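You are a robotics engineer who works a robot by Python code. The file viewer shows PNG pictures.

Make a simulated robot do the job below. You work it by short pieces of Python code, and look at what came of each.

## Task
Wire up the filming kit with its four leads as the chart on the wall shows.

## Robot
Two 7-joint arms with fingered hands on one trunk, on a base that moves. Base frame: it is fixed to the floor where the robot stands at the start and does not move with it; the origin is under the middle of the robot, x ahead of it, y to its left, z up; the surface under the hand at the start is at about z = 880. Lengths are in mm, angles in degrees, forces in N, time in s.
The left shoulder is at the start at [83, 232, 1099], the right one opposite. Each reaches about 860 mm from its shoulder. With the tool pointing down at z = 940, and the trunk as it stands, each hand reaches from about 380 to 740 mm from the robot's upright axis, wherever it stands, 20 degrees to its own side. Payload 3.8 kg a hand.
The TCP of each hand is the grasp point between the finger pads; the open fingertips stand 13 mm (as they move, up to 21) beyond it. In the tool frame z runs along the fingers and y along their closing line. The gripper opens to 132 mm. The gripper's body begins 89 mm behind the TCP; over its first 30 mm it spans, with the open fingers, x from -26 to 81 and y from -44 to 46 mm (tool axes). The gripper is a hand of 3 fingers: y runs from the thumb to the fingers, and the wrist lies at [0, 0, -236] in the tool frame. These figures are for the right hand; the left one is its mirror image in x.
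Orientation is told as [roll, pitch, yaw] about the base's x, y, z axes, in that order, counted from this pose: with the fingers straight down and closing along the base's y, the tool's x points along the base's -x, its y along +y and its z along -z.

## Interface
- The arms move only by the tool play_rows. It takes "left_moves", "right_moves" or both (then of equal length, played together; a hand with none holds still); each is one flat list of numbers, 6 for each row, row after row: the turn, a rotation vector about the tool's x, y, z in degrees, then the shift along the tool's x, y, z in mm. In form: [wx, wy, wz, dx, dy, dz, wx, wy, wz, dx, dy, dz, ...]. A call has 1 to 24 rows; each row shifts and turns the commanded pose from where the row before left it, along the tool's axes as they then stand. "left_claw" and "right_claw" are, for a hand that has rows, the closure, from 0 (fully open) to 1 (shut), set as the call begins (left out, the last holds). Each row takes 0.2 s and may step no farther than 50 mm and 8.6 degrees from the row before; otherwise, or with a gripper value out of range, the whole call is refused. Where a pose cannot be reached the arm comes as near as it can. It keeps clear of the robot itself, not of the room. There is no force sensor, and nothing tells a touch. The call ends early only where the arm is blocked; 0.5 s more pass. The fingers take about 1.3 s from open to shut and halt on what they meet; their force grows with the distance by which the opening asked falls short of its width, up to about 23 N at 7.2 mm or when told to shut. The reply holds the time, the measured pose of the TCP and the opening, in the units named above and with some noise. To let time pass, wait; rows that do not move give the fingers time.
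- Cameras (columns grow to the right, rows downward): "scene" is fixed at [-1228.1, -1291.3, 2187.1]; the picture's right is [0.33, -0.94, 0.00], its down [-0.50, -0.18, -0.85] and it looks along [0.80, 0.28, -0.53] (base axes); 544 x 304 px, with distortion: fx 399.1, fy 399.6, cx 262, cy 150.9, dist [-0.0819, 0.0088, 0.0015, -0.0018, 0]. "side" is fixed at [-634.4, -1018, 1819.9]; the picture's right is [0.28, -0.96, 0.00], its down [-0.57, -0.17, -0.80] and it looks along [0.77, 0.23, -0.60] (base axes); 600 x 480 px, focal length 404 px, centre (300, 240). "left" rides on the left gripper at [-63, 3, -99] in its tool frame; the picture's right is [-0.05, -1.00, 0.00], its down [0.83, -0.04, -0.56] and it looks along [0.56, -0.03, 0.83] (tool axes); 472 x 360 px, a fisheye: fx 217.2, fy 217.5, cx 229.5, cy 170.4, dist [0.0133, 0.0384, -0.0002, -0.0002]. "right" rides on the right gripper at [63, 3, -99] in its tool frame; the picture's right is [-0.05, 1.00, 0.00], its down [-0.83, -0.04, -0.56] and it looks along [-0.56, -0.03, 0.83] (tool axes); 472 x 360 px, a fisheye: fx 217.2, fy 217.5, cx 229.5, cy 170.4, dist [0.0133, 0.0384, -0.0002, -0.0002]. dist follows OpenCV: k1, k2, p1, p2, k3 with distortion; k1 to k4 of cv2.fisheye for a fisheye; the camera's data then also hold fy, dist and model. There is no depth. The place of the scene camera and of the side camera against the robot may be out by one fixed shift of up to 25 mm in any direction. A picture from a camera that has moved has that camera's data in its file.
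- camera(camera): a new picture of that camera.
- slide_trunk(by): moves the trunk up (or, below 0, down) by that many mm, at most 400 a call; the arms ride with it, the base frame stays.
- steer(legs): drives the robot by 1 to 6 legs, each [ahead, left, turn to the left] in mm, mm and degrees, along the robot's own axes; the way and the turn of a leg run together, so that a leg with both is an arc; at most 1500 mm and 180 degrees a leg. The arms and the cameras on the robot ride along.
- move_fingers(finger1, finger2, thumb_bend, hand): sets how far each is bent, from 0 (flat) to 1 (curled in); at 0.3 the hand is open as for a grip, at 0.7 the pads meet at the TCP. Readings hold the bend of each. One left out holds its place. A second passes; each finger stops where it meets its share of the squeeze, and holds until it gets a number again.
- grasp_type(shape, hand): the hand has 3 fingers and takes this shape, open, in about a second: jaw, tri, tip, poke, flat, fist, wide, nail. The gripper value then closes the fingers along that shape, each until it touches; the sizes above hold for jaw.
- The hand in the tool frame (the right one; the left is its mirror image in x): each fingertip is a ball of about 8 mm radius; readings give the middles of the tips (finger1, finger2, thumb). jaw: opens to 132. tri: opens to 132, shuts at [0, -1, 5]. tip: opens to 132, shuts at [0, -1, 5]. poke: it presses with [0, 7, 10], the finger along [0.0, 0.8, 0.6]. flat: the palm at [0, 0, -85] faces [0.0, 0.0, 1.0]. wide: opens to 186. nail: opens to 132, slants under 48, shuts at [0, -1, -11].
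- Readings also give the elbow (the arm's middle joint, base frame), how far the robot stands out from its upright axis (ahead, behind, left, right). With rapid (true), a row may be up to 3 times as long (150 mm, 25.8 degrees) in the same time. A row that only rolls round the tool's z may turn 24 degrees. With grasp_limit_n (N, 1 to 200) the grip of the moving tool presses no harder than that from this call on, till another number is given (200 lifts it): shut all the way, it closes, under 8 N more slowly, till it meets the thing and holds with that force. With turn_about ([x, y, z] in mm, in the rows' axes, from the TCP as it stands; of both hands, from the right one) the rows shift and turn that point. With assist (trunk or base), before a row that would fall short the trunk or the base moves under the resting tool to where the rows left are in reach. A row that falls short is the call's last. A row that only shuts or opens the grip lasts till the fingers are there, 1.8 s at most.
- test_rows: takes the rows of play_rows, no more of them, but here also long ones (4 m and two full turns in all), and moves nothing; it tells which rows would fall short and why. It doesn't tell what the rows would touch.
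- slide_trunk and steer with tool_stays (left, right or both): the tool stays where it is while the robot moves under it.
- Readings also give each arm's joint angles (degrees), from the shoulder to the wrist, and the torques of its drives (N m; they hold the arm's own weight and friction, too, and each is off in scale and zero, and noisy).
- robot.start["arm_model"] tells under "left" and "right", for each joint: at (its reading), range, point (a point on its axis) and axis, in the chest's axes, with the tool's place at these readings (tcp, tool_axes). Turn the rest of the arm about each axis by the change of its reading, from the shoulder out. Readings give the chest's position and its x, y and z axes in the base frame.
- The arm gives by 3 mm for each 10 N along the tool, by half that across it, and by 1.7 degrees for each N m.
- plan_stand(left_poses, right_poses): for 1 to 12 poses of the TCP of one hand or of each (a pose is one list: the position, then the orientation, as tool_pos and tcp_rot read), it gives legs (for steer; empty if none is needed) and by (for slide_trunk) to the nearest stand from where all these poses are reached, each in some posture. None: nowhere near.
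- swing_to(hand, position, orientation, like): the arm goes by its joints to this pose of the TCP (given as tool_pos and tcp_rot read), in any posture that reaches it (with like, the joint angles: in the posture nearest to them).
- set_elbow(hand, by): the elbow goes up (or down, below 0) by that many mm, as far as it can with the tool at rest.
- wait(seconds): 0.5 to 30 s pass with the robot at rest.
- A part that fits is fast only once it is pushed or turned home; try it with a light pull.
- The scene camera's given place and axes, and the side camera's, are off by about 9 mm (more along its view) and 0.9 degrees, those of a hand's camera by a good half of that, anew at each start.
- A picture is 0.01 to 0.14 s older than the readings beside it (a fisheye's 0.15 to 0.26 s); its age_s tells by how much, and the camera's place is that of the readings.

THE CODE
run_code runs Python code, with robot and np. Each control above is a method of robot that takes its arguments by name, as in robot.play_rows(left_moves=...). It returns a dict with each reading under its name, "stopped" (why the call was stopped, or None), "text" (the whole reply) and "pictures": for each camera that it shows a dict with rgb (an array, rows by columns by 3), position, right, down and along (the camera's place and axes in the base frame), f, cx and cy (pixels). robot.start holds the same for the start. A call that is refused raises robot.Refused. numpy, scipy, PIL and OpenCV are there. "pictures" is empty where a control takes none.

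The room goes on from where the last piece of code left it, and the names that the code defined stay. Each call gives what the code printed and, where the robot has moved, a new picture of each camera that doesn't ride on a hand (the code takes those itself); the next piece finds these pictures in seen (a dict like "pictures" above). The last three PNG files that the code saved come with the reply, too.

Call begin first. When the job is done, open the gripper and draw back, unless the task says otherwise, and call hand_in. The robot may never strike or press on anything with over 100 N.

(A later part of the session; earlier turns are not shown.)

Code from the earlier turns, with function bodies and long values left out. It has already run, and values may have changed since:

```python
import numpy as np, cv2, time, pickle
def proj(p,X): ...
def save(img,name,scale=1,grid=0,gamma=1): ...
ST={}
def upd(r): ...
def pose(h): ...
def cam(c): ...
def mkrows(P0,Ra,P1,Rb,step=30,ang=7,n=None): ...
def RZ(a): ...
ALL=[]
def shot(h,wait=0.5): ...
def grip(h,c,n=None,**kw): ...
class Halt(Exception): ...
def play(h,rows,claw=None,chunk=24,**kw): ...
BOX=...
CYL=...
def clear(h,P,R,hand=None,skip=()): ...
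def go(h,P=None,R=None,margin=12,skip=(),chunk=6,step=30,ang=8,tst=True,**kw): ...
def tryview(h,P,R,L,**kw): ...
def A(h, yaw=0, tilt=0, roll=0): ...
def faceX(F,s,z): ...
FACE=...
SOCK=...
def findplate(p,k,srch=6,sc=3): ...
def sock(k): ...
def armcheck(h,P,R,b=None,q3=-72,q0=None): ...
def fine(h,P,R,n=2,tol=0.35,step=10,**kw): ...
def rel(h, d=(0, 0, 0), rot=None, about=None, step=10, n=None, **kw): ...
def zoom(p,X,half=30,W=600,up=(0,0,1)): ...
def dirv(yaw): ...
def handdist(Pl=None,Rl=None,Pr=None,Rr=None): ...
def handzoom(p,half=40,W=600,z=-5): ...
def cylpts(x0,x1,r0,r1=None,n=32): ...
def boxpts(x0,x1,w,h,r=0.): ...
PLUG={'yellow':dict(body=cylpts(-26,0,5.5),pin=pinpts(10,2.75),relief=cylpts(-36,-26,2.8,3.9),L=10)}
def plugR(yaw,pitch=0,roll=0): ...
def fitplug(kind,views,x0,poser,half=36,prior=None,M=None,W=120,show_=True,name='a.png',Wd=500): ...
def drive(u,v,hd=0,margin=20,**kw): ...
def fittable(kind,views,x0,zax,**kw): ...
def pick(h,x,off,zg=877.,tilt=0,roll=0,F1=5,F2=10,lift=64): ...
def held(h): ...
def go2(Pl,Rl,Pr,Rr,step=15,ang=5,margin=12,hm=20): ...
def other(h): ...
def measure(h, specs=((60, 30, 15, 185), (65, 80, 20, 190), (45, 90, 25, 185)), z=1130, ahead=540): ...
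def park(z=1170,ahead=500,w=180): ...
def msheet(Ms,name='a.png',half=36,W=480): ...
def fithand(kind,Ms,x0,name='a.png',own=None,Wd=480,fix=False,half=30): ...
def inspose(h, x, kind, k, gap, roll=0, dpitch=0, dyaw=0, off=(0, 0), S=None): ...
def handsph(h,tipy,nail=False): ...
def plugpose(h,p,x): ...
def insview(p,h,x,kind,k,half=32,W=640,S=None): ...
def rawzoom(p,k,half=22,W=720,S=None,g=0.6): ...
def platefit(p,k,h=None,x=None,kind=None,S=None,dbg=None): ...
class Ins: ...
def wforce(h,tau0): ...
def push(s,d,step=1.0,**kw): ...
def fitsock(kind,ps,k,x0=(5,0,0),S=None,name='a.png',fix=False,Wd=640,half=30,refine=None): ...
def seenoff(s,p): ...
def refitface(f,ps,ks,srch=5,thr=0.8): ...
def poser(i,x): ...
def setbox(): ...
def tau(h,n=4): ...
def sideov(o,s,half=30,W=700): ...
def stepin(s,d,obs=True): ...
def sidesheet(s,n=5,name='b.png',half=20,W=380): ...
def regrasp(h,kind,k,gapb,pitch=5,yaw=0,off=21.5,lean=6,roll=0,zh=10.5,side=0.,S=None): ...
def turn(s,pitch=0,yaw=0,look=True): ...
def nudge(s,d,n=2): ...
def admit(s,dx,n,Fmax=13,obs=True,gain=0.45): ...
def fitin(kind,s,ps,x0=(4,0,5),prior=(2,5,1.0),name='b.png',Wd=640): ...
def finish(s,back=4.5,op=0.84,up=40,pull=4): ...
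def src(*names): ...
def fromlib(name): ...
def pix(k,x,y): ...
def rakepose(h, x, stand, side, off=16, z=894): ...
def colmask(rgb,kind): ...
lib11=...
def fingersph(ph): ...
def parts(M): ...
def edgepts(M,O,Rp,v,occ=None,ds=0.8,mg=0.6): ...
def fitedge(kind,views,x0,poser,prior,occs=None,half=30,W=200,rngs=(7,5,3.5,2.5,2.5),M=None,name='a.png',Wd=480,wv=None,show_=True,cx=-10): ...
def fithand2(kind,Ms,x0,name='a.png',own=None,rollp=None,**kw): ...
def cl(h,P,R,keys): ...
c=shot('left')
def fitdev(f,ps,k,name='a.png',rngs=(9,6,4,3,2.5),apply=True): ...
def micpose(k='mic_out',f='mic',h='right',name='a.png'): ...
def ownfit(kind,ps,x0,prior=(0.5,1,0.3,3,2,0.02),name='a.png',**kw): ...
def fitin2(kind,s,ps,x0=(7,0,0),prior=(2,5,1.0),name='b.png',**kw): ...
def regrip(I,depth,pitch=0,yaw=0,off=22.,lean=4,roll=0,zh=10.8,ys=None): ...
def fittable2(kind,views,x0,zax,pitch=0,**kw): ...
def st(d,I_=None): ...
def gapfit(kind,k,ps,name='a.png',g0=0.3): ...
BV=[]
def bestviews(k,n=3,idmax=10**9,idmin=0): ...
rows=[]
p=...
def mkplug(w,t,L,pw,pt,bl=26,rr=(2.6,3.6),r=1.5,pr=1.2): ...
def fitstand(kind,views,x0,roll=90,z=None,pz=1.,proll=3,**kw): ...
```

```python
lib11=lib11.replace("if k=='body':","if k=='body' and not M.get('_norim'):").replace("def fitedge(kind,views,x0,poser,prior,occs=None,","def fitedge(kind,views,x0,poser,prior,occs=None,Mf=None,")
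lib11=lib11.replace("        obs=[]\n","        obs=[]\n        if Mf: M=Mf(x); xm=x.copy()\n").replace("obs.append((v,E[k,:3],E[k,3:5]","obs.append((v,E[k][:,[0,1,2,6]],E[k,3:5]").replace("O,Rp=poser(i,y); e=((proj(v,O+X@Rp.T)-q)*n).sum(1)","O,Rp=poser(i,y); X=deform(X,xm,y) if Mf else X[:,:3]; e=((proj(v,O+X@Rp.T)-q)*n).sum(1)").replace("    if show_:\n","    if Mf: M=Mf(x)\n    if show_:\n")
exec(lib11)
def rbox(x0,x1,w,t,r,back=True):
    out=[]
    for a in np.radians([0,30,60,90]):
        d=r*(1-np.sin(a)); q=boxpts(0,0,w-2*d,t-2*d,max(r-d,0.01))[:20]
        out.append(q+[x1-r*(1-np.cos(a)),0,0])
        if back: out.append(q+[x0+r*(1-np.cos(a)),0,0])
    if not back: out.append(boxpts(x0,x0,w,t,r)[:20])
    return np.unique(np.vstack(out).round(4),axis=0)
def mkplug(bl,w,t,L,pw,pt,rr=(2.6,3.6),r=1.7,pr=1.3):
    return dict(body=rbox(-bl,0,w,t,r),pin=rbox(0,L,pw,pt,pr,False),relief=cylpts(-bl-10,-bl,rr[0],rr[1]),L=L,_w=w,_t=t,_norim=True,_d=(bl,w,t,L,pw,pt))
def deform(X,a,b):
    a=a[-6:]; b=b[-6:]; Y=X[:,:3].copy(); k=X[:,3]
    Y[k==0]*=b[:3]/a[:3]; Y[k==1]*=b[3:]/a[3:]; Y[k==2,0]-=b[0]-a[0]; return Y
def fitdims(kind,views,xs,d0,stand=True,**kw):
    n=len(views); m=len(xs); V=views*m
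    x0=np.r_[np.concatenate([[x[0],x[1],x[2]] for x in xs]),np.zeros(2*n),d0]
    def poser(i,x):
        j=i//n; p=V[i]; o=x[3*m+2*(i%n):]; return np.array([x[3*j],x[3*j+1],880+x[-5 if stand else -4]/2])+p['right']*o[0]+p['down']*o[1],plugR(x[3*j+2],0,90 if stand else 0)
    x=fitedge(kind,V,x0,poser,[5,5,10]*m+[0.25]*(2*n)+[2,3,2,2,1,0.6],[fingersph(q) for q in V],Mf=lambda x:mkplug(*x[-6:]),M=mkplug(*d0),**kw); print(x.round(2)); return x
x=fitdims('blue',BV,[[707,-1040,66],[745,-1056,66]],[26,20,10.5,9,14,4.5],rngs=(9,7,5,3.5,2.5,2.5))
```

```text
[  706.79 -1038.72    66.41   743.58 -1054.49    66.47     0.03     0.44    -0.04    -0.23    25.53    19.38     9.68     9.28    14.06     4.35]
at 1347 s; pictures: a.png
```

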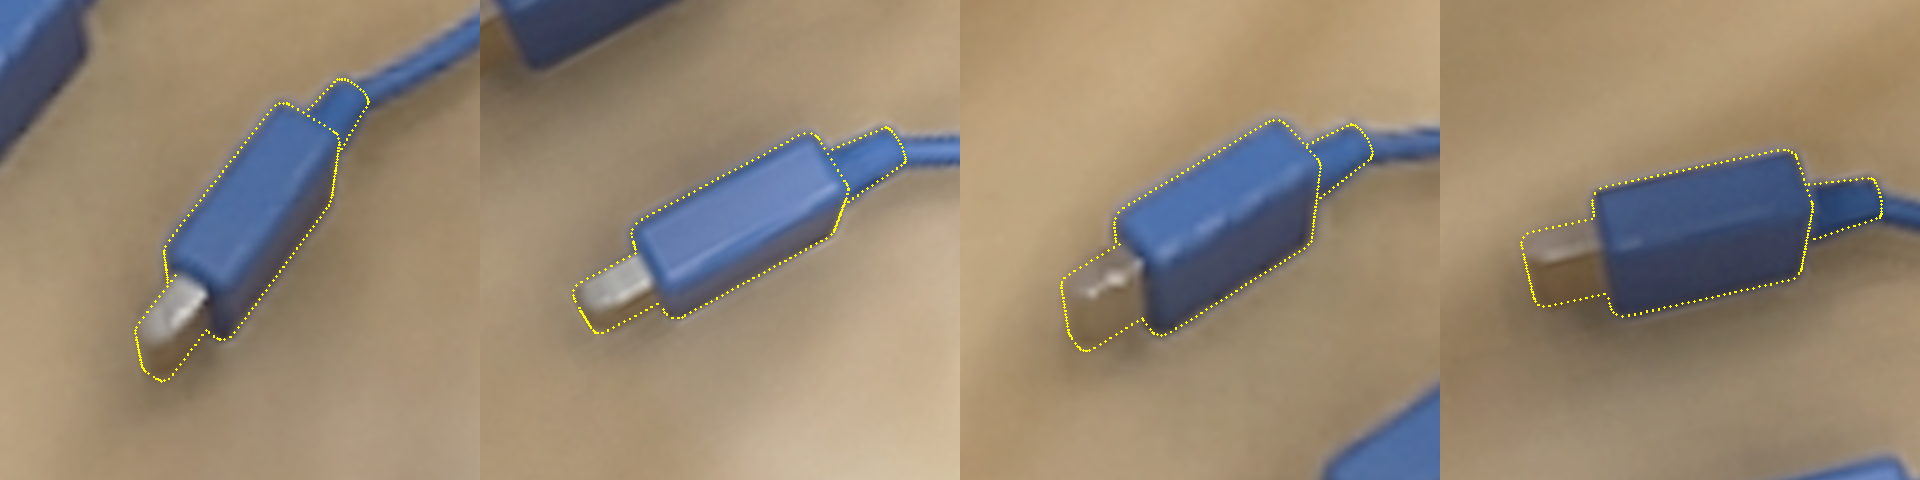

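```python
PLUG['blue']=mkplug(26,20,10,9,14,4.5); xa=np.array([706.8,-1038.5,66.4]); xb=np.array([743.6,-1054.3,66.4])
go('left',[700,-1000,1060],A('left',-25,0),step=20); go('left',[600,-760,1120],A('left',-10,10),step=25)
upd(robot.grasp_type(shape='jaw',hand='left'))
go('right',[660,-1150,1130],A('right',50,0),step=25); upd(robot.grasp_type(shape='jaw',hand='right')); grip('right',0.2); print(ST['right_fingertips'])
def thumbpose(h,X,yaw,tilt=0):
    R=A(h,yaw,tilt); return np.asarray(X,float)-R@np.array(ST[h+'_fingertips'])[2],R
rt=RZ(66.4)@[0,-1,0]; cb=np.r_[xb[:2],898.5]-dirv(66.4)*13
for s in(-18,10):
    P,R=thumbpose('right',cb+rt*s,82); print(P.round(1),clear('right',P,R,skip=('table',)),armcheck('right',P,R))
P,R=thumbpose('right',cb+rt*-18,82)
go('right',P+[0,0,140],R,step=20); go('right',P+[0,0,45],R,step=15,margin=8); p=fine('right',P+[0,0,14],R,n=1)
xb2=fitstand('blue',[p],xb,pz=0.1,proll=0.1,show_=False); xa2=fitstand('blue',[p],xa,pz=0.1,proll=0.1,show_=False)
save(p['rgb'][::-1,::-1],'a.png',2,gamma=0.7)
```

```text
[[12.0, 58.1, 6.0], [-12.0, 58.7, 4.8], [0.0, -58.7, 4.7]]
[  663.8 -1050.8   903.2] (-4.4, 'bottle', [12, 63, -15]) ([116, 41, -72, 85, 95, -94, -102], np.float64(0.0), [533.0, -1319.0, 1117.0], 70, 'bottle')
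[  689.4 -1062.    903.2] (15.0, 'bottle', [12, 63, -15]) ([116, 41, -72, 79, 94, -94, -108], np.float64(0.0), [534.0, -1316.0, 1116.0], 78, 'bottle')
Traceback (most recent call last):
  File "code177", line 11, in <module>
    go('right',P+[0,0,140],R,step=20); go('right',P+[0,0,45],R,step=15,margin=8); p=fine('right',P+[0,0,14],R,n=1)
    ~~^^^^^^^^^^^^^^^^^^^^^^^^^^^^^^^
Halt: path too near: (10.6, 'bottle', [12, 58, 4])
at 1358 s; pictures: scene, side
```

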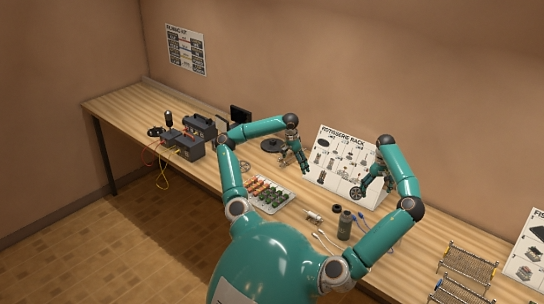

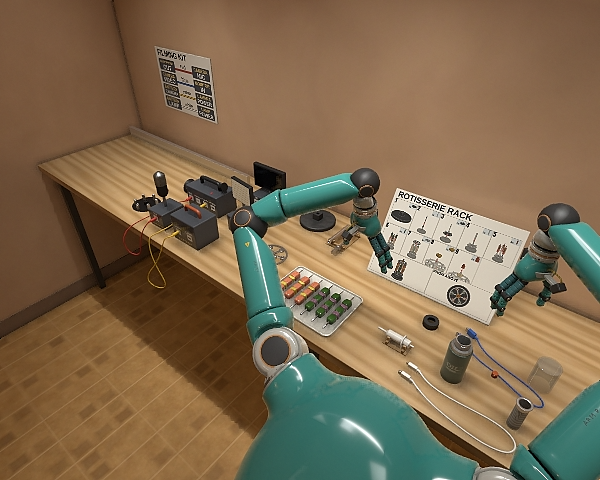

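```python
for k in('sign','sign2','sign3'): BOX.pop(k)
for i,z in enumerate(range(880,1160,20)): BOX['sign%d'%i]=(799+(z-880)*0.6,1000,-900,-670,z,z+20,0); BOX['signr%d'%i]=(805+(z-880)*0.6,1000,-1095,-900,z,z+20,0)
grip('right',0.58); print(ST['right_fingertips'])
def fingpose(h,X,yaw,tilt=0):
    R=A(h,yaw,tilt); return np.asarray(X,float)-R@np.mean(ST[h+'_fingertips'][:2],0),R
for s in(-18,8):
    P,R=fingpose('right',cb+rt*s,66); print(P.round(1),clear('right',P,R,skip=('table',)),armcheck('right',P,R))
ca=np.r_[xa[:2],898.5]-dirv(66.4)*13
for s in(18,-8):
    P,R=thumbpose('right',ca+rt*s,66); print(P.round(1),clear('right',P,R,skip=('table',)),armcheck('right',P,R))
P,R=fingpose('right',cb+rt*-18,66)
go('right',P+[-10,0,160],R,step=20); go('right',P+[0,0,45],R,step=15,margin=8); p=fine('right',P+[0,0,14],R,n=1)
xb2=fitstand('blue',[p],xb,pz=0.1,proll=0.1,show_=False); xa2=fitstand('blue',[p],xa,pz=0.1,proll=0.1,show_=False)
save(p['rgb'][::-1,::-1],'a.png',2,gamma=0.7)
```

```text
[[11.6, 34.4, 5.4], [-11.8, 34.9, 5.8], [0.2, -36.3, 4.2]]
[  753.5 -1073.2   904.1] (8.4, 'signr0', [0, -41, -6]) ([117, 34, -72, 58, 92, -95, -107], np.float64(0.0), [538.0, -1279.0, 1113.0], 85, 'shaker')
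[  777.3 -1083.6   904.1] (-5.1, 'signr0', [0, -35, 4]) ([118, 31, -72, 48, 91, -95, -113], np.float64(0.0), [539.0, -1262.0, 1113.0], 83, 'shaker')
[  685.  -1042.7   902.7] (32.9, 'bottle', [12, 53, -43]) ([116, 38, -72, 78, 94, -94, -90], np.float64(0.0), [536.0, -1301.0, 1115.0], 72, 'bottle')
[  661.2 -1032.3   902.7] (12.4, 'bottle', [70, 10, -110]) ([117, 39, -72, 84, 94, -94, -85], np.float64(0.0), [536.0, -1303.0, 1116.0], 66, 'bottle')
move off by [ 1.7 -0.3 -2.8] 0.4
blue [  742.49 -1054.24   889.95    66.88     1.09    90.03]
blue [  705.99 -1038.32   890.      65.71     0.44    90.02]
at 1368 s; pictures: scene, side, a.png
```

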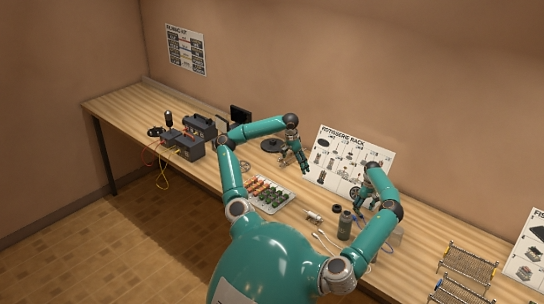

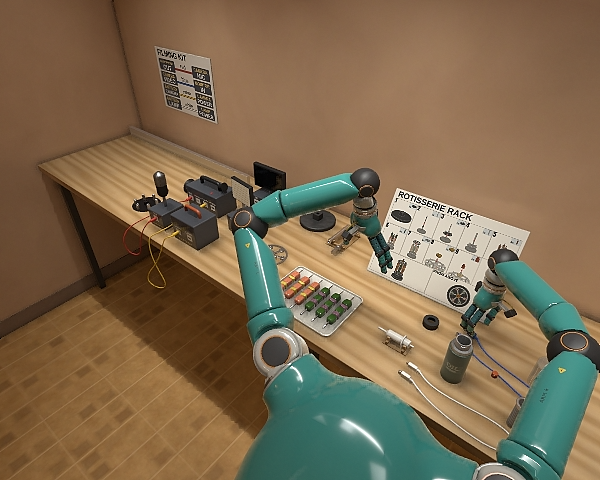

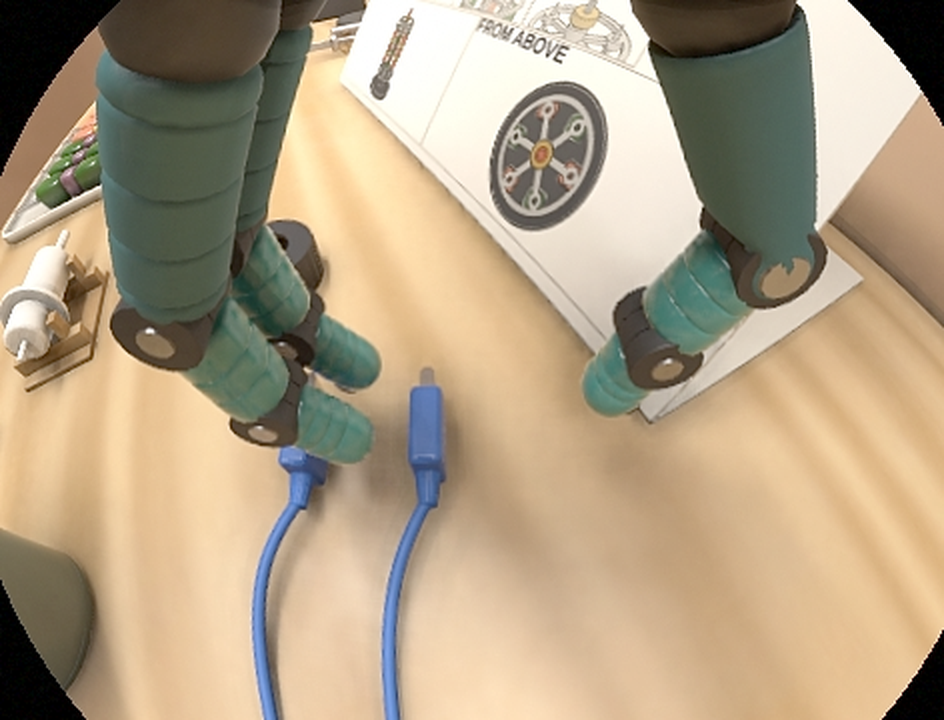

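```python
grip('right',0.63); print(ST['right_fingertips'])
cb=np.array([742.8,-1054.2,898.8])-dirv(66.5)*22
for s in(-18,5):
    P,R=fingpose('right',cb+rt*s,66); print(P.round(1),clear('right',P,R,skip=('table',)))
P,R=fingpose('right',cb+rt*-18,66); fine('right',P+[0,0,12],R,n=1); a=fine('right',P,R,n=1,step=4)
ps=[a]
for d in(11,6,5):
    if clear('right',pose('right')[0]+rt*d,R,skip=('table',))[0]<2: print('near sign'); break
    rel('right',rt*d,step=2.5); ps.append(shot('right'))
rel('right',[0,0,25],step=6); ps.append(shot('right'))
save(np.hstack([zoom(q,cb+dirv(66)*5,45,384)['rgb'] for q in ps]),'a.png',gamma=0.7)
```

```text
[[11.9, 32.7, 4.5], [-12.0, 31.4, 5.2], [-0.2, -33.2, 3.2]]
[  746.8 -1080.3   903.6] (15.7, 'signr0', [0, -40, -8])
[  767.9 -1089.5   903.6] (2.3, 'signr0', [0, -34, 2])
near sign
at 1378 s; pictures: scene, side, a.png
```

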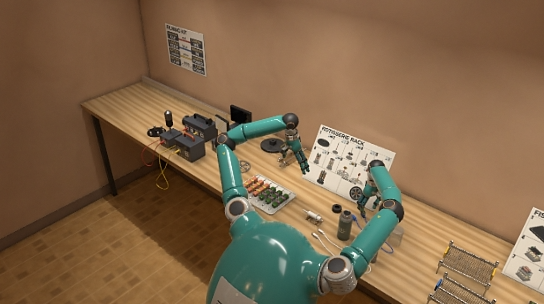

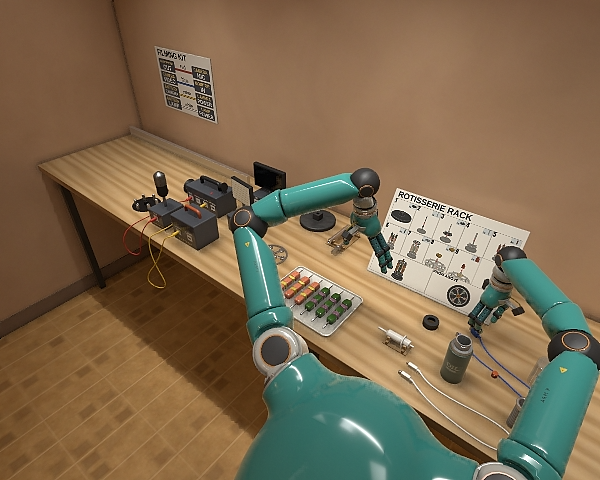

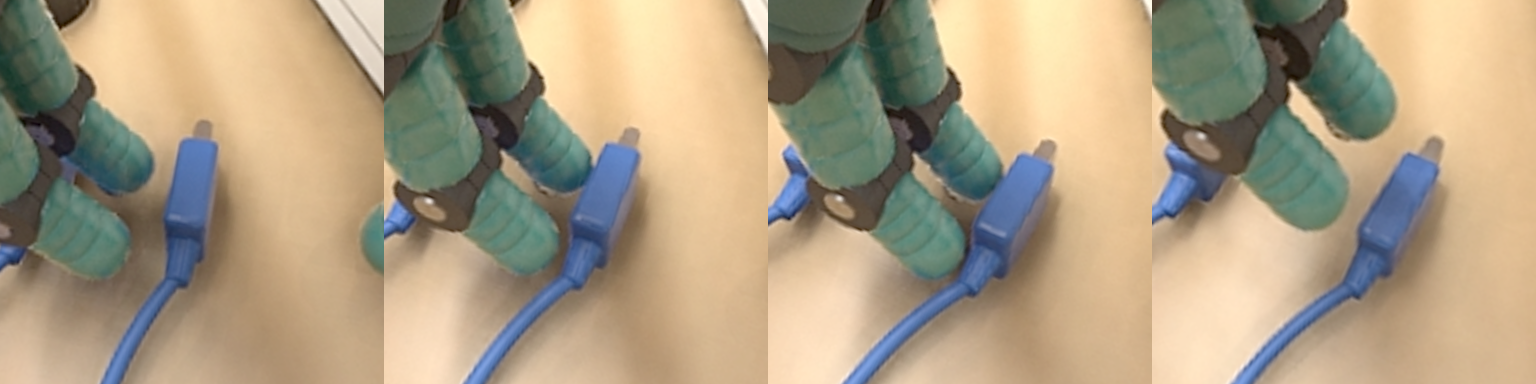

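```python
p=ps[-1]; xb=fitstand('blue',[p],[755,-1060,50],pz=0.1,proll=0.1,rngs=(14,10,7,5,3.5,2.5),name='b.png')
grip('right',0.82); print(ST['right_opening'],ST['right_fingertips'])
def jawpose(h,x,off,ztip,tilt=0,ys=0.):
    R=A(h,x[3],tilt); H=R@A(h).T; return np.array([x[0],x[1],ztip])-dirv(x[3])*off+H@[0,ys,4.6],R
P,R=jawpose('right',xb,21,892.5,ys=0.5); print(P,clear('right',P,R,skip=('table',)))
p=fine('right',P+[0,0,20],R,n=1); xb=fitstand('blue',[p],xb[[0,1,3]],pz=0.1,proll=0.1,name='b.png'); save(p['rgb'][::-1,::-1],'a.png',2,gamma=0.7)
```

```text
blue [  754.38 -1059.72   890.      52.58    -1.02    90.  ]
23.3 [[12.1, 19.3, 4.3], [-12.0, 18.9, 5.3], [0.2, -19.8, 4.2]]
[  741.22164981 -1076.09537666   897.1       ] (28.8, 'signr0', [0, -36, -16])
blue [  754.75 -1060.03   890.      52.11     0.34    90.  ]
at 1381 s; pictures: scene, side, b.png, a.png
```

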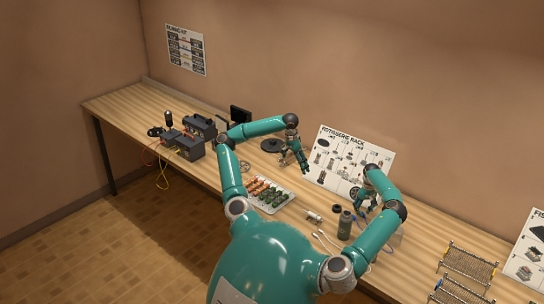

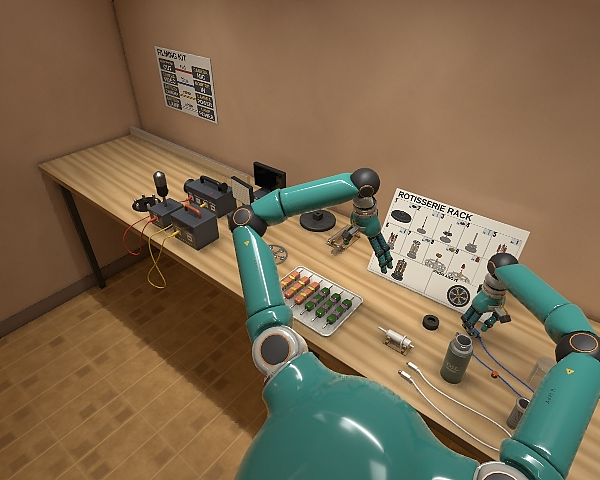

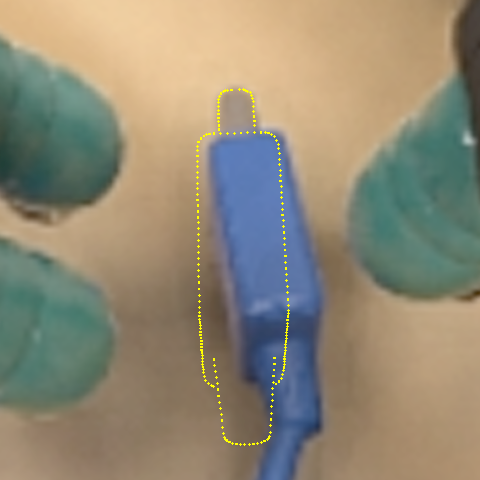

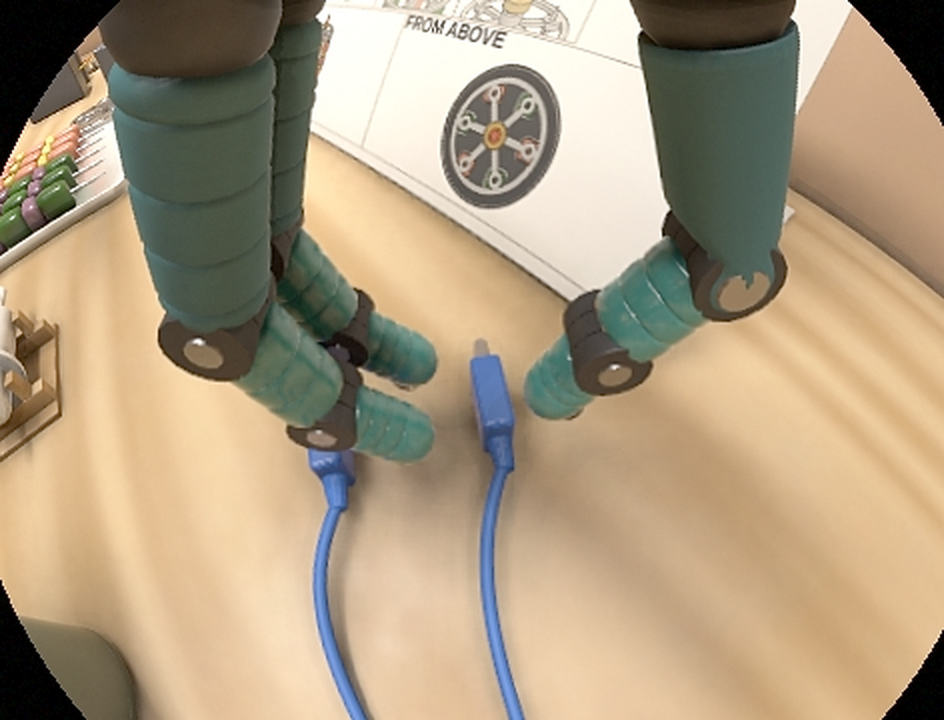

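```python
def fitstand2(kind,views,x0,roll=90,**kw):
    M=PLUG[kind]; z=880+(M['_w'] if abs(roll)>45 else M['_t'])/2
    x=fitplug(kind,views,x0,lambda i,x:(np.array([x[0],x[1],z]),plugR(x[2],0,roll)),prior=[10,10,30],show_=False)
    kw.setdefault('pz',0.1); kw.setdefault('proll',0.1); return fitstand(kind,views,x,roll,rngs=(4,3,2.5),**kw)
xb=fitstand2('blue',[p],[754,-1060,61],name='b.png')
def jawpick(h,x,off,ztip,F1=6,F2=15,lift=32,tilt=0,ys=0.,name='a.png'):
    P,R=jawpose(h,x,off,ztip,tilt,ys); c=clear(h,P,R,skip=('table',)); print(c)
    if c[0]<3: raise Halt('too near')
    fine(h,P+[0,0,14],R,n=1,step=6); a=fine(h,P,R,n=1,step=4); print('down',(a['toolf'][0]-P).round(1))
    grip(h,1.0,grasp_limit_n=F1); b=shot(h); print('shut',ST[h+'_opening'],ST[h+'_fingertips'])
    rel(h,[0,0,lift],step=6); c=shot(h); grip(h,1.0,grasp_limit_n=F2); d=shot(h); print('firm',ST[h+'_opening'],ST[h+'_fingertips'])
    save(np.hstack([handzoom(p,38,480)['rgb'] for p in (a,b,c,d)]),name,gamma=0.7); return d
if 57<xb[3]<68: d=jawpick('right',xb,21,892.5,ys=0.5)
```

```text
blue [  755.62 -1060.5    889.95    59.82     1.71    89.97]
(23.2, 'signr0', [0, -36, -16])
down [0.  0.3 1. ]
shut 5.0 [[12.2, 10.0, 5.2], [-11.4, 12.6, 5.3], [0.4, -10.8, 2.9]]
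firm 3.5 [[12.2, 10.0, 5.2], [-11.4, 12.6, 5.3], [0.1, -9.4, 4.3]]
at 1390 s; pictures: scene, side, b.png, a.png
```

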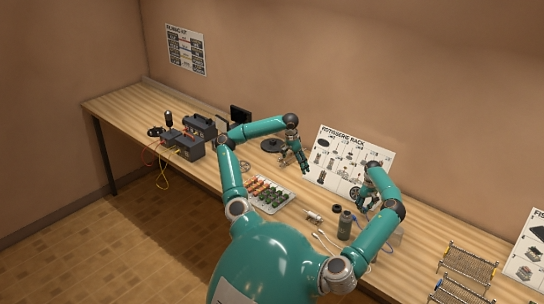

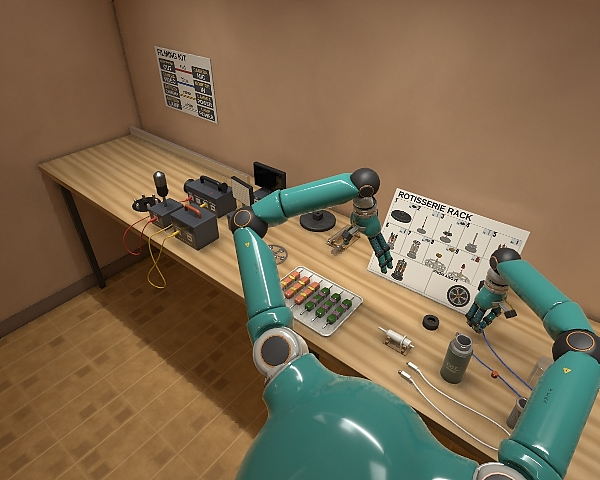

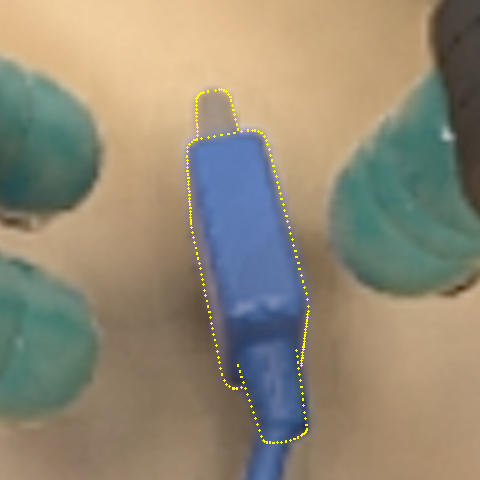

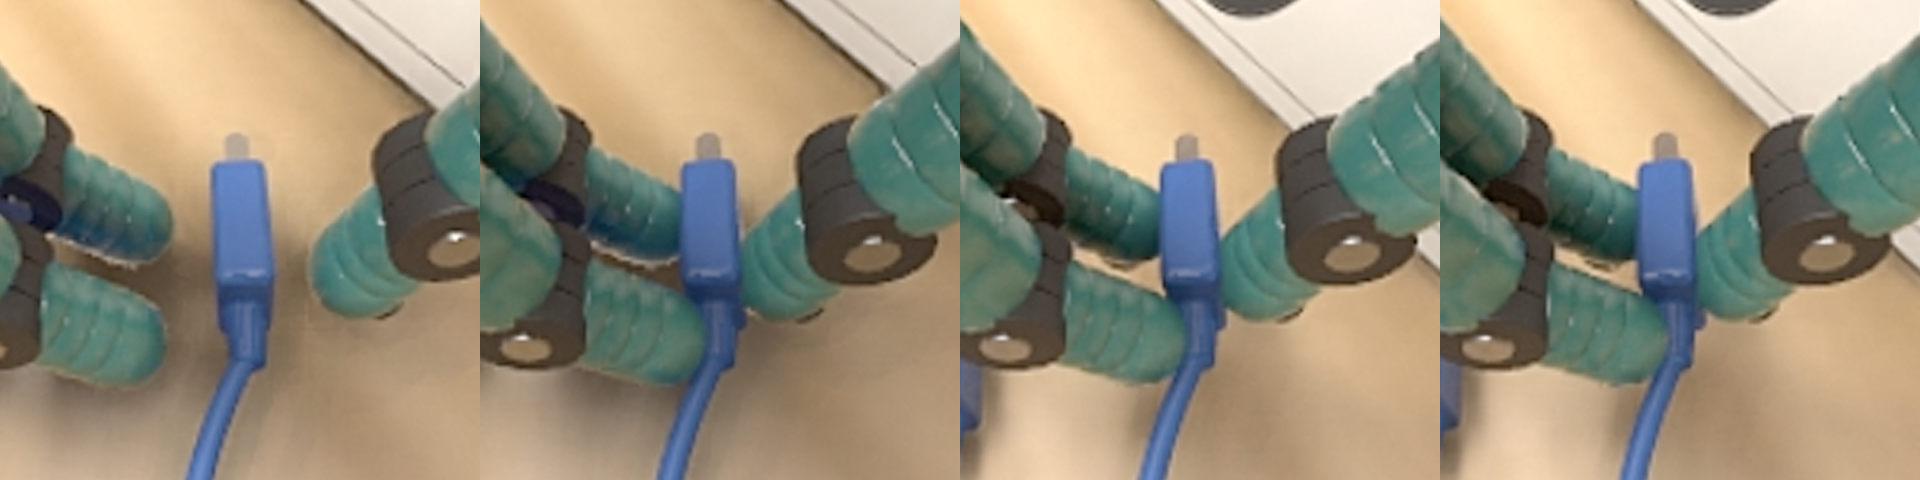

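```python
go('right',[728,-1115,985],A('right',60,0),step=10); held('right')
go('right',[700,-1200,1065],A('right',55,3),step=12); go('right',[670,-1290,1115],A('right',50,8),step=12); held('right')
a=shot('right'); grip('left',0.82)
print(handdist(np.array([698,-1058,897.]),A('left',66),None,None),armcheck('left',[698,-1058,897],A('left',66)))
go('left',[680,-960,1100],A('left',40,5),step=20); go('left',[698,-1055,985],A('left',66,0),step=15); b=shot('left')
save(np.hstack([b['rgb'][::-1,::-1],a['rgb'][::-1,::-1]]),'a.png',1.8,gamma=0.7); xa=fitstand2('blue',[b],[706.5,-1038.5,66],name='b.png')
```

```text
151.1 ([118, 28, -72, 66, 92, -94, 40], np.float64(0.0), [541.0, -805.0, 1110.0], 87, 'bottle')
blue [  696.87 -1037.36   890.      46.21    -1.74    90.  ]
at 1409 s; pictures: scene, side, a.png, b.png
```

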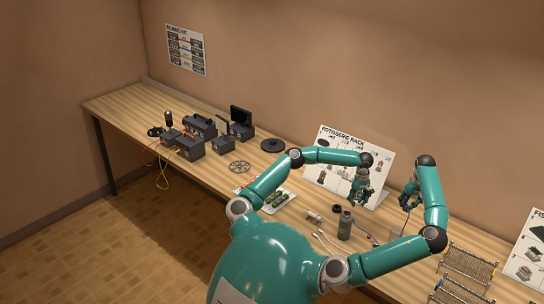

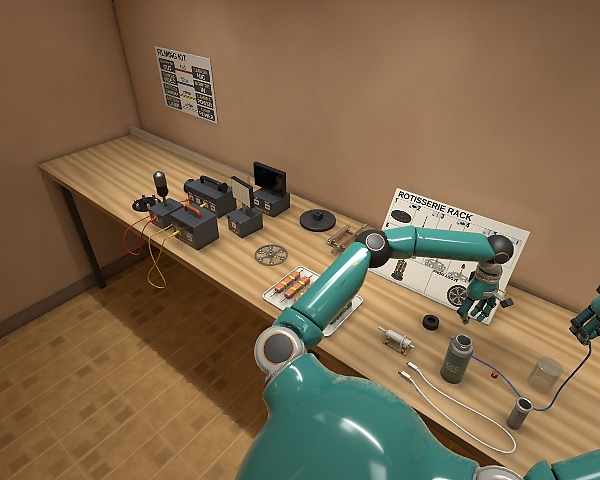

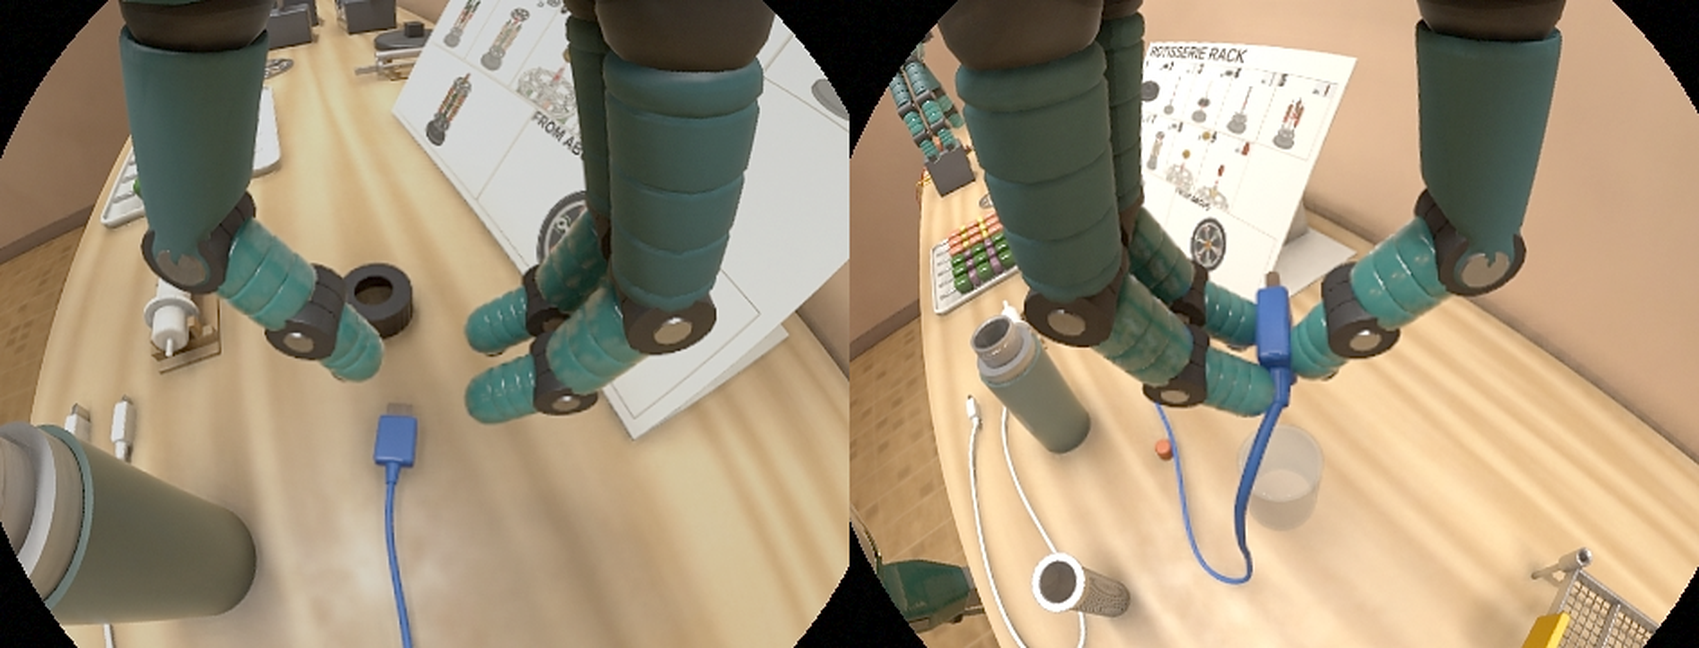

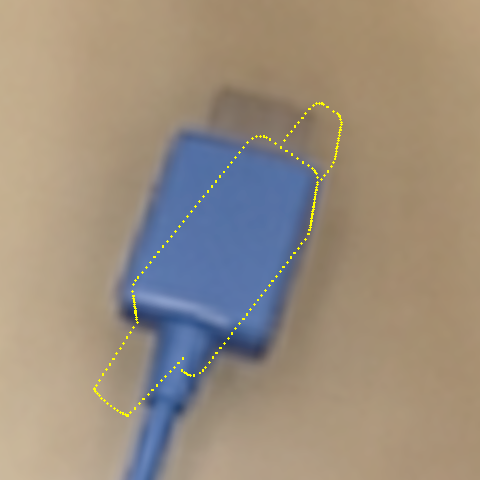

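```python
xa=fitstand2('blue',[b],[692,-1034,64],roll=0,name='b.png')
grip('left',0.76); print(ST['left_opening'],ST['left_fingertips'])
P,R=jawpose('left',xa,22.5,887.6); print(clear('left',P,R,skip=('table',)))
go('left',P+[0,0,45],R,step=10,margin=8); p=fine('left',P+[0,0,22],R,n=1); xa=fitstand2('blue',[p],xa[[0,1,3]],roll=0,name='b.png',Wd=600)
```

```text
blue [  692.91 -1031.42   884.96    65.23    -1.95     0.01]
30.9 [[-12.4, 22.5, 5.0], [12.2, 22.4, 5.7], [0.1, -23.9, 3.5]]
(39.0, 'bottle', [0, -50, -42])
blue [  691.91 -1032.53   884.96    65.16     2.55    -0.01]
at 1413 s; pictures: scene, side, b.png
```

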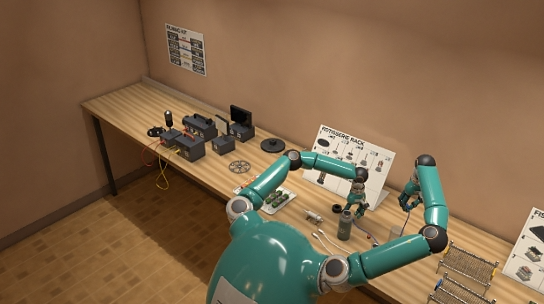

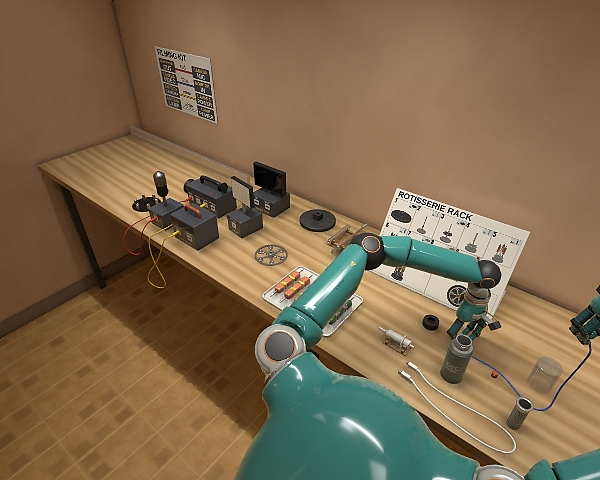

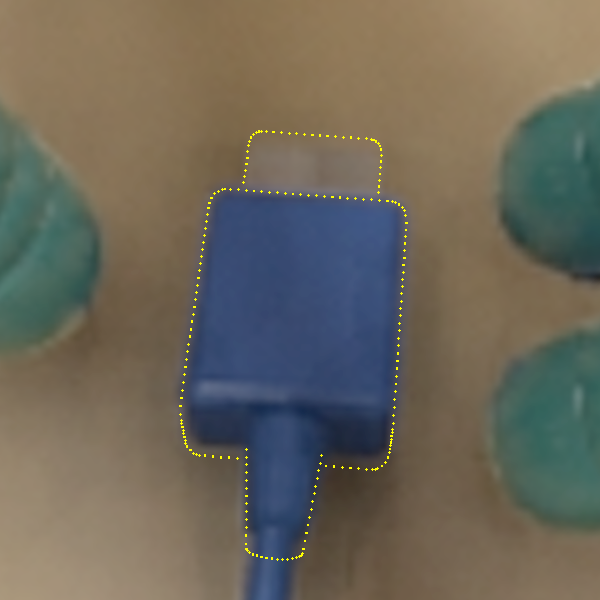

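```python
def flatpick(h,x,off=22.5,zt=892.0,F1=8,F2=12,lift=15,tilt=0,ys=None,name='a.png'):
    s=1 if h=='left' else -1; R=A(h,x[3],tilt,1.5*s); H=R@A(h).T; ys=-0.6*s if ys is None else ys
    P=np.array([x[0],x[1],zt])-dirv(x[3])*off+RZ(x[3])@[0,ys,0]+np.r_[(H@[0,0,7.])[:2],0]
    c=clear(h,P,R,skip=('table',)); print(c)
    if c[0]<3: raise Halt('too near')
    p=fine(h,P+[0,0,7],R,n=2,step=6); t0=tau(h,2); P0,Ra=pose(h); e=P-p['toolf'][0]
    play(h,mkrows(P0,Ra,P0+e*[.5,.5,1],Ra,2.5)); a=shot(h); print('down',(a['toolf'][0]-P).round(1),wforce(h,t0).round(1))
    grip(h,1.0,grasp_limit_n=F1); b=shot(h); print('shut',ST[h+'_opening'],ST[h+'_fingertips'],wforce(h,t0).round(1))
    rel(h,[0,0,lift],step=5); c=shot(h); grip(h,1.0,grasp_limit_n=F2); d=shot(h,1.0); print('firm',ST[h+'_opening'],ST[h+'_fingertips'])
    save(np.hstack([handzoom(p,38,480)['rgb'] for p in (a,b,c,d)]),name,gamma=0.7); return d
xa[:2]=[692.3,-1032.0]
d=flatpick('left',xa)
XL=ownfit('blue',[d],np.array([22.5,0.6,-7,0,0,0]),prior=(1,1,0.7,3,3,3),name='b.png',Wd=600)
```

```text
(37.6, 'bottle', [0, -50, -42])
down [ 0.3 -0.4  3.2] [ 0.1 -0.6 -3.7]
shut 13.1 [[-11.9, 10.0, 5.3], [12.0, 15.1, 5.2], [-0.4, -15.6, 4.3]] [ 1.6 -0.6 -3.9]
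firm 12.0 [[-11.9, 10.0, 5.3], [12.0, 15.1, 5.2], [-0.4, -15.6, 4.3]]
own [21.62  1.29 -8.74  2.32 -4.91  3.99] tip [30.58  1.65 -9.51] was [31.5  0.6 -7. ]
at 1423 s; pictures: scene, side, a.png, b.png
```

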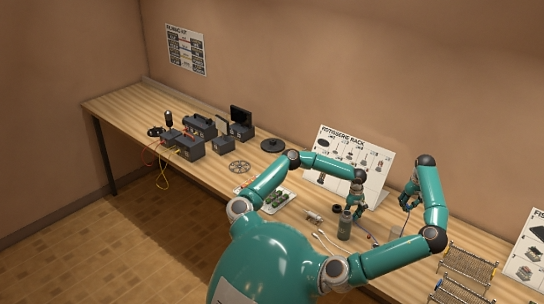

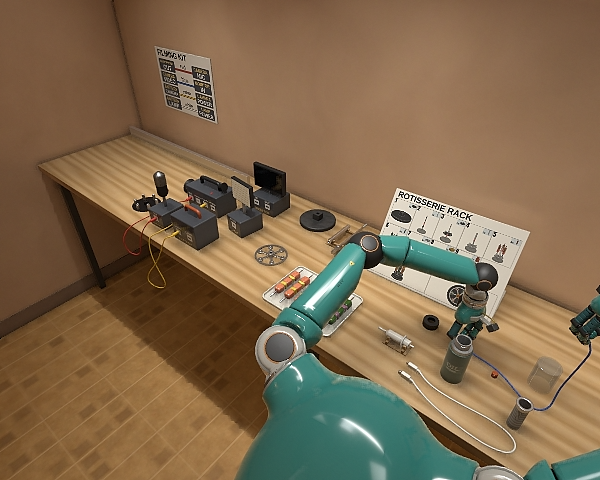

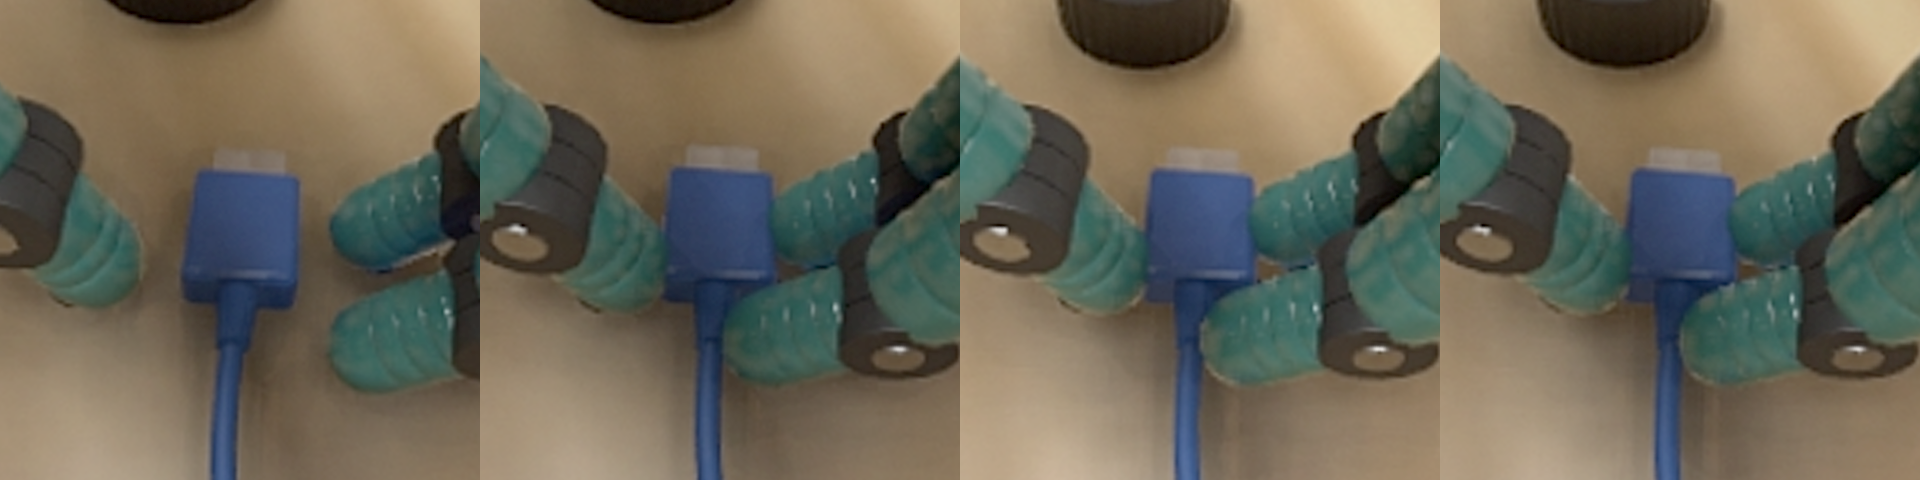

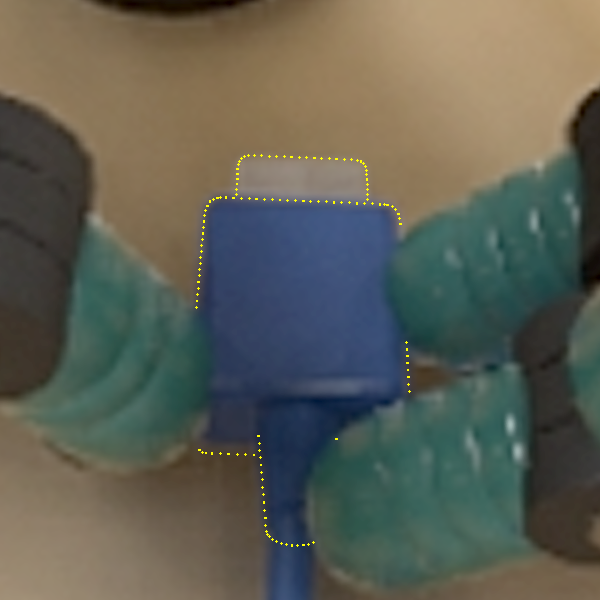

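```python
qs=[d]
for i in range(2): upd(robot.wait(seconds=12)); qs.append(shot('left')); print(ST['left_opening'],ST['left_fingertips'])
save(np.hstack([handzoom(q,26,600,z=8)['rgb'] for q in qs]),'a.png',gamma=0.7)
for q in qs: ownfit('blue',[q],np.array([22.5,1,-10,1,-2,2]),prior=(1,1,0.3,3,3,3),show_=False)
```

```text
12.0 [[-11.9, 10.0, 5.3], [12.0, 15.1, 5.2], [-0.4, -15.6, 4.3]]
12.0 [[-11.9, 10.0, 5.3], [12.0, 15.1, 5.2], [-0.4, -15.6, 4.3]]
own [ 22.83   1.43 -10.15   2.22  -5.39   4.51] tip [ 31.79   1.77 -10.99] was [ 31.49   1.16 -10.31]
own [ 22.81   1.37 -10.12   2.14  -5.4    4.29] tip [ 31.77   1.7  -10.96] was [ 31.49   1.16 -10.31]
own [ 22.74   1.37 -10.03   2.16  -5.05   4.2 ] tip [ 31.7    1.71 -10.82] was [ 31.49   1.16 -10.31]
at 1448 s; pictures: scene, side, a.png
```

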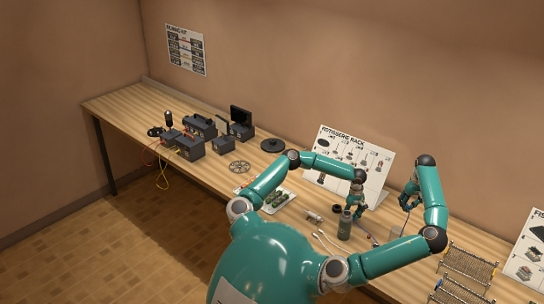

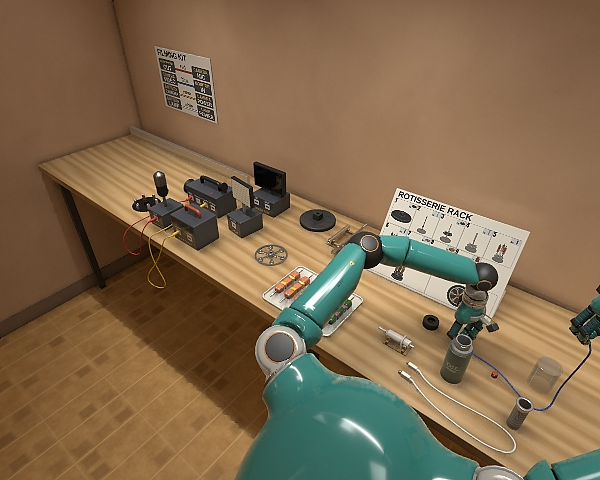

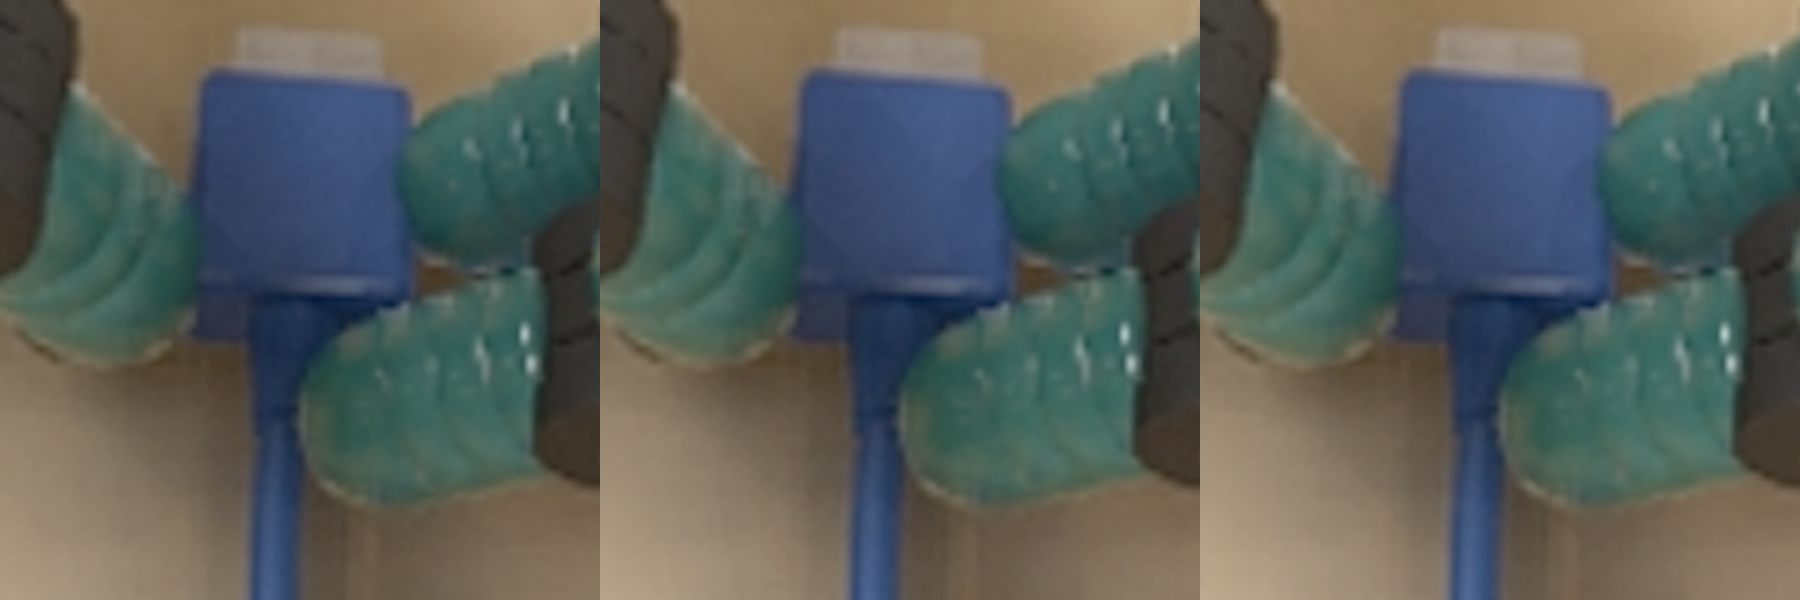

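```python
go('left',[685,-1075,965],A('left',63,0),step=8,margin=8); held('left'); a=cam('side')
go2([675,-1130,1060],A('left',55,3),[640,-1370,1130],A('right',45,10),step=10,ang=4); held('left'); b=cam('side')
go2([660,-1160,1150],A('left',40,12),[620,-1390,1165],A('right',35,15),step=10,ang=4); held('left'); held('right'); c=cam('side'); q=shot('left',0)
print(ST['left_opening'],ST['right_opening'])
save(np.hstack([np.asarray(p['rgb'])[250:480,380:600] for p in(a,b,c)]),'a.png',2.6); save(np.hstack([q['rgb'][::-1,::-1],shot('right',0)['rgb'][::-1,::-1]]),'b.png',1.8,gamma=0.7)
```

```text
Traceback (most recent call last):
  File "code186", line 3, in <module>
    go2([660,-1160,1150],A('left',40,12),[620,-1390,1165],A('right',35,15),step=10,ang=4); held('left'); held('right'); c=cam('side'); q=shot('left',0)
    ~~~^^^^^^^^^^^^^^^^^^^^^^^^^^^^^^^^^^^^^^^^^^^^^^^^^^^^^^^^^^^^^^^^^^^^^^^^^^^^^^^^^^
  File "code66", line 8, in go2
    if not tx.startswith('every'): raise Halt(tx[:300])
                                   ^^^^^^^^^^^^^^^^^^^^
Halt: left hand would fall short: row 1 (row 1: the arm is stretched; short by 41.0 mm and 7.0 degrees; no clear posture reaches the last pose from here; it does with the base 71.0 mm ahead and -71.0 to the left; it does with the tool turned by [-14.0, -26.0, -4.0] degrees about the base axes; with assist
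at 1454 s; pictures: scene, side
```

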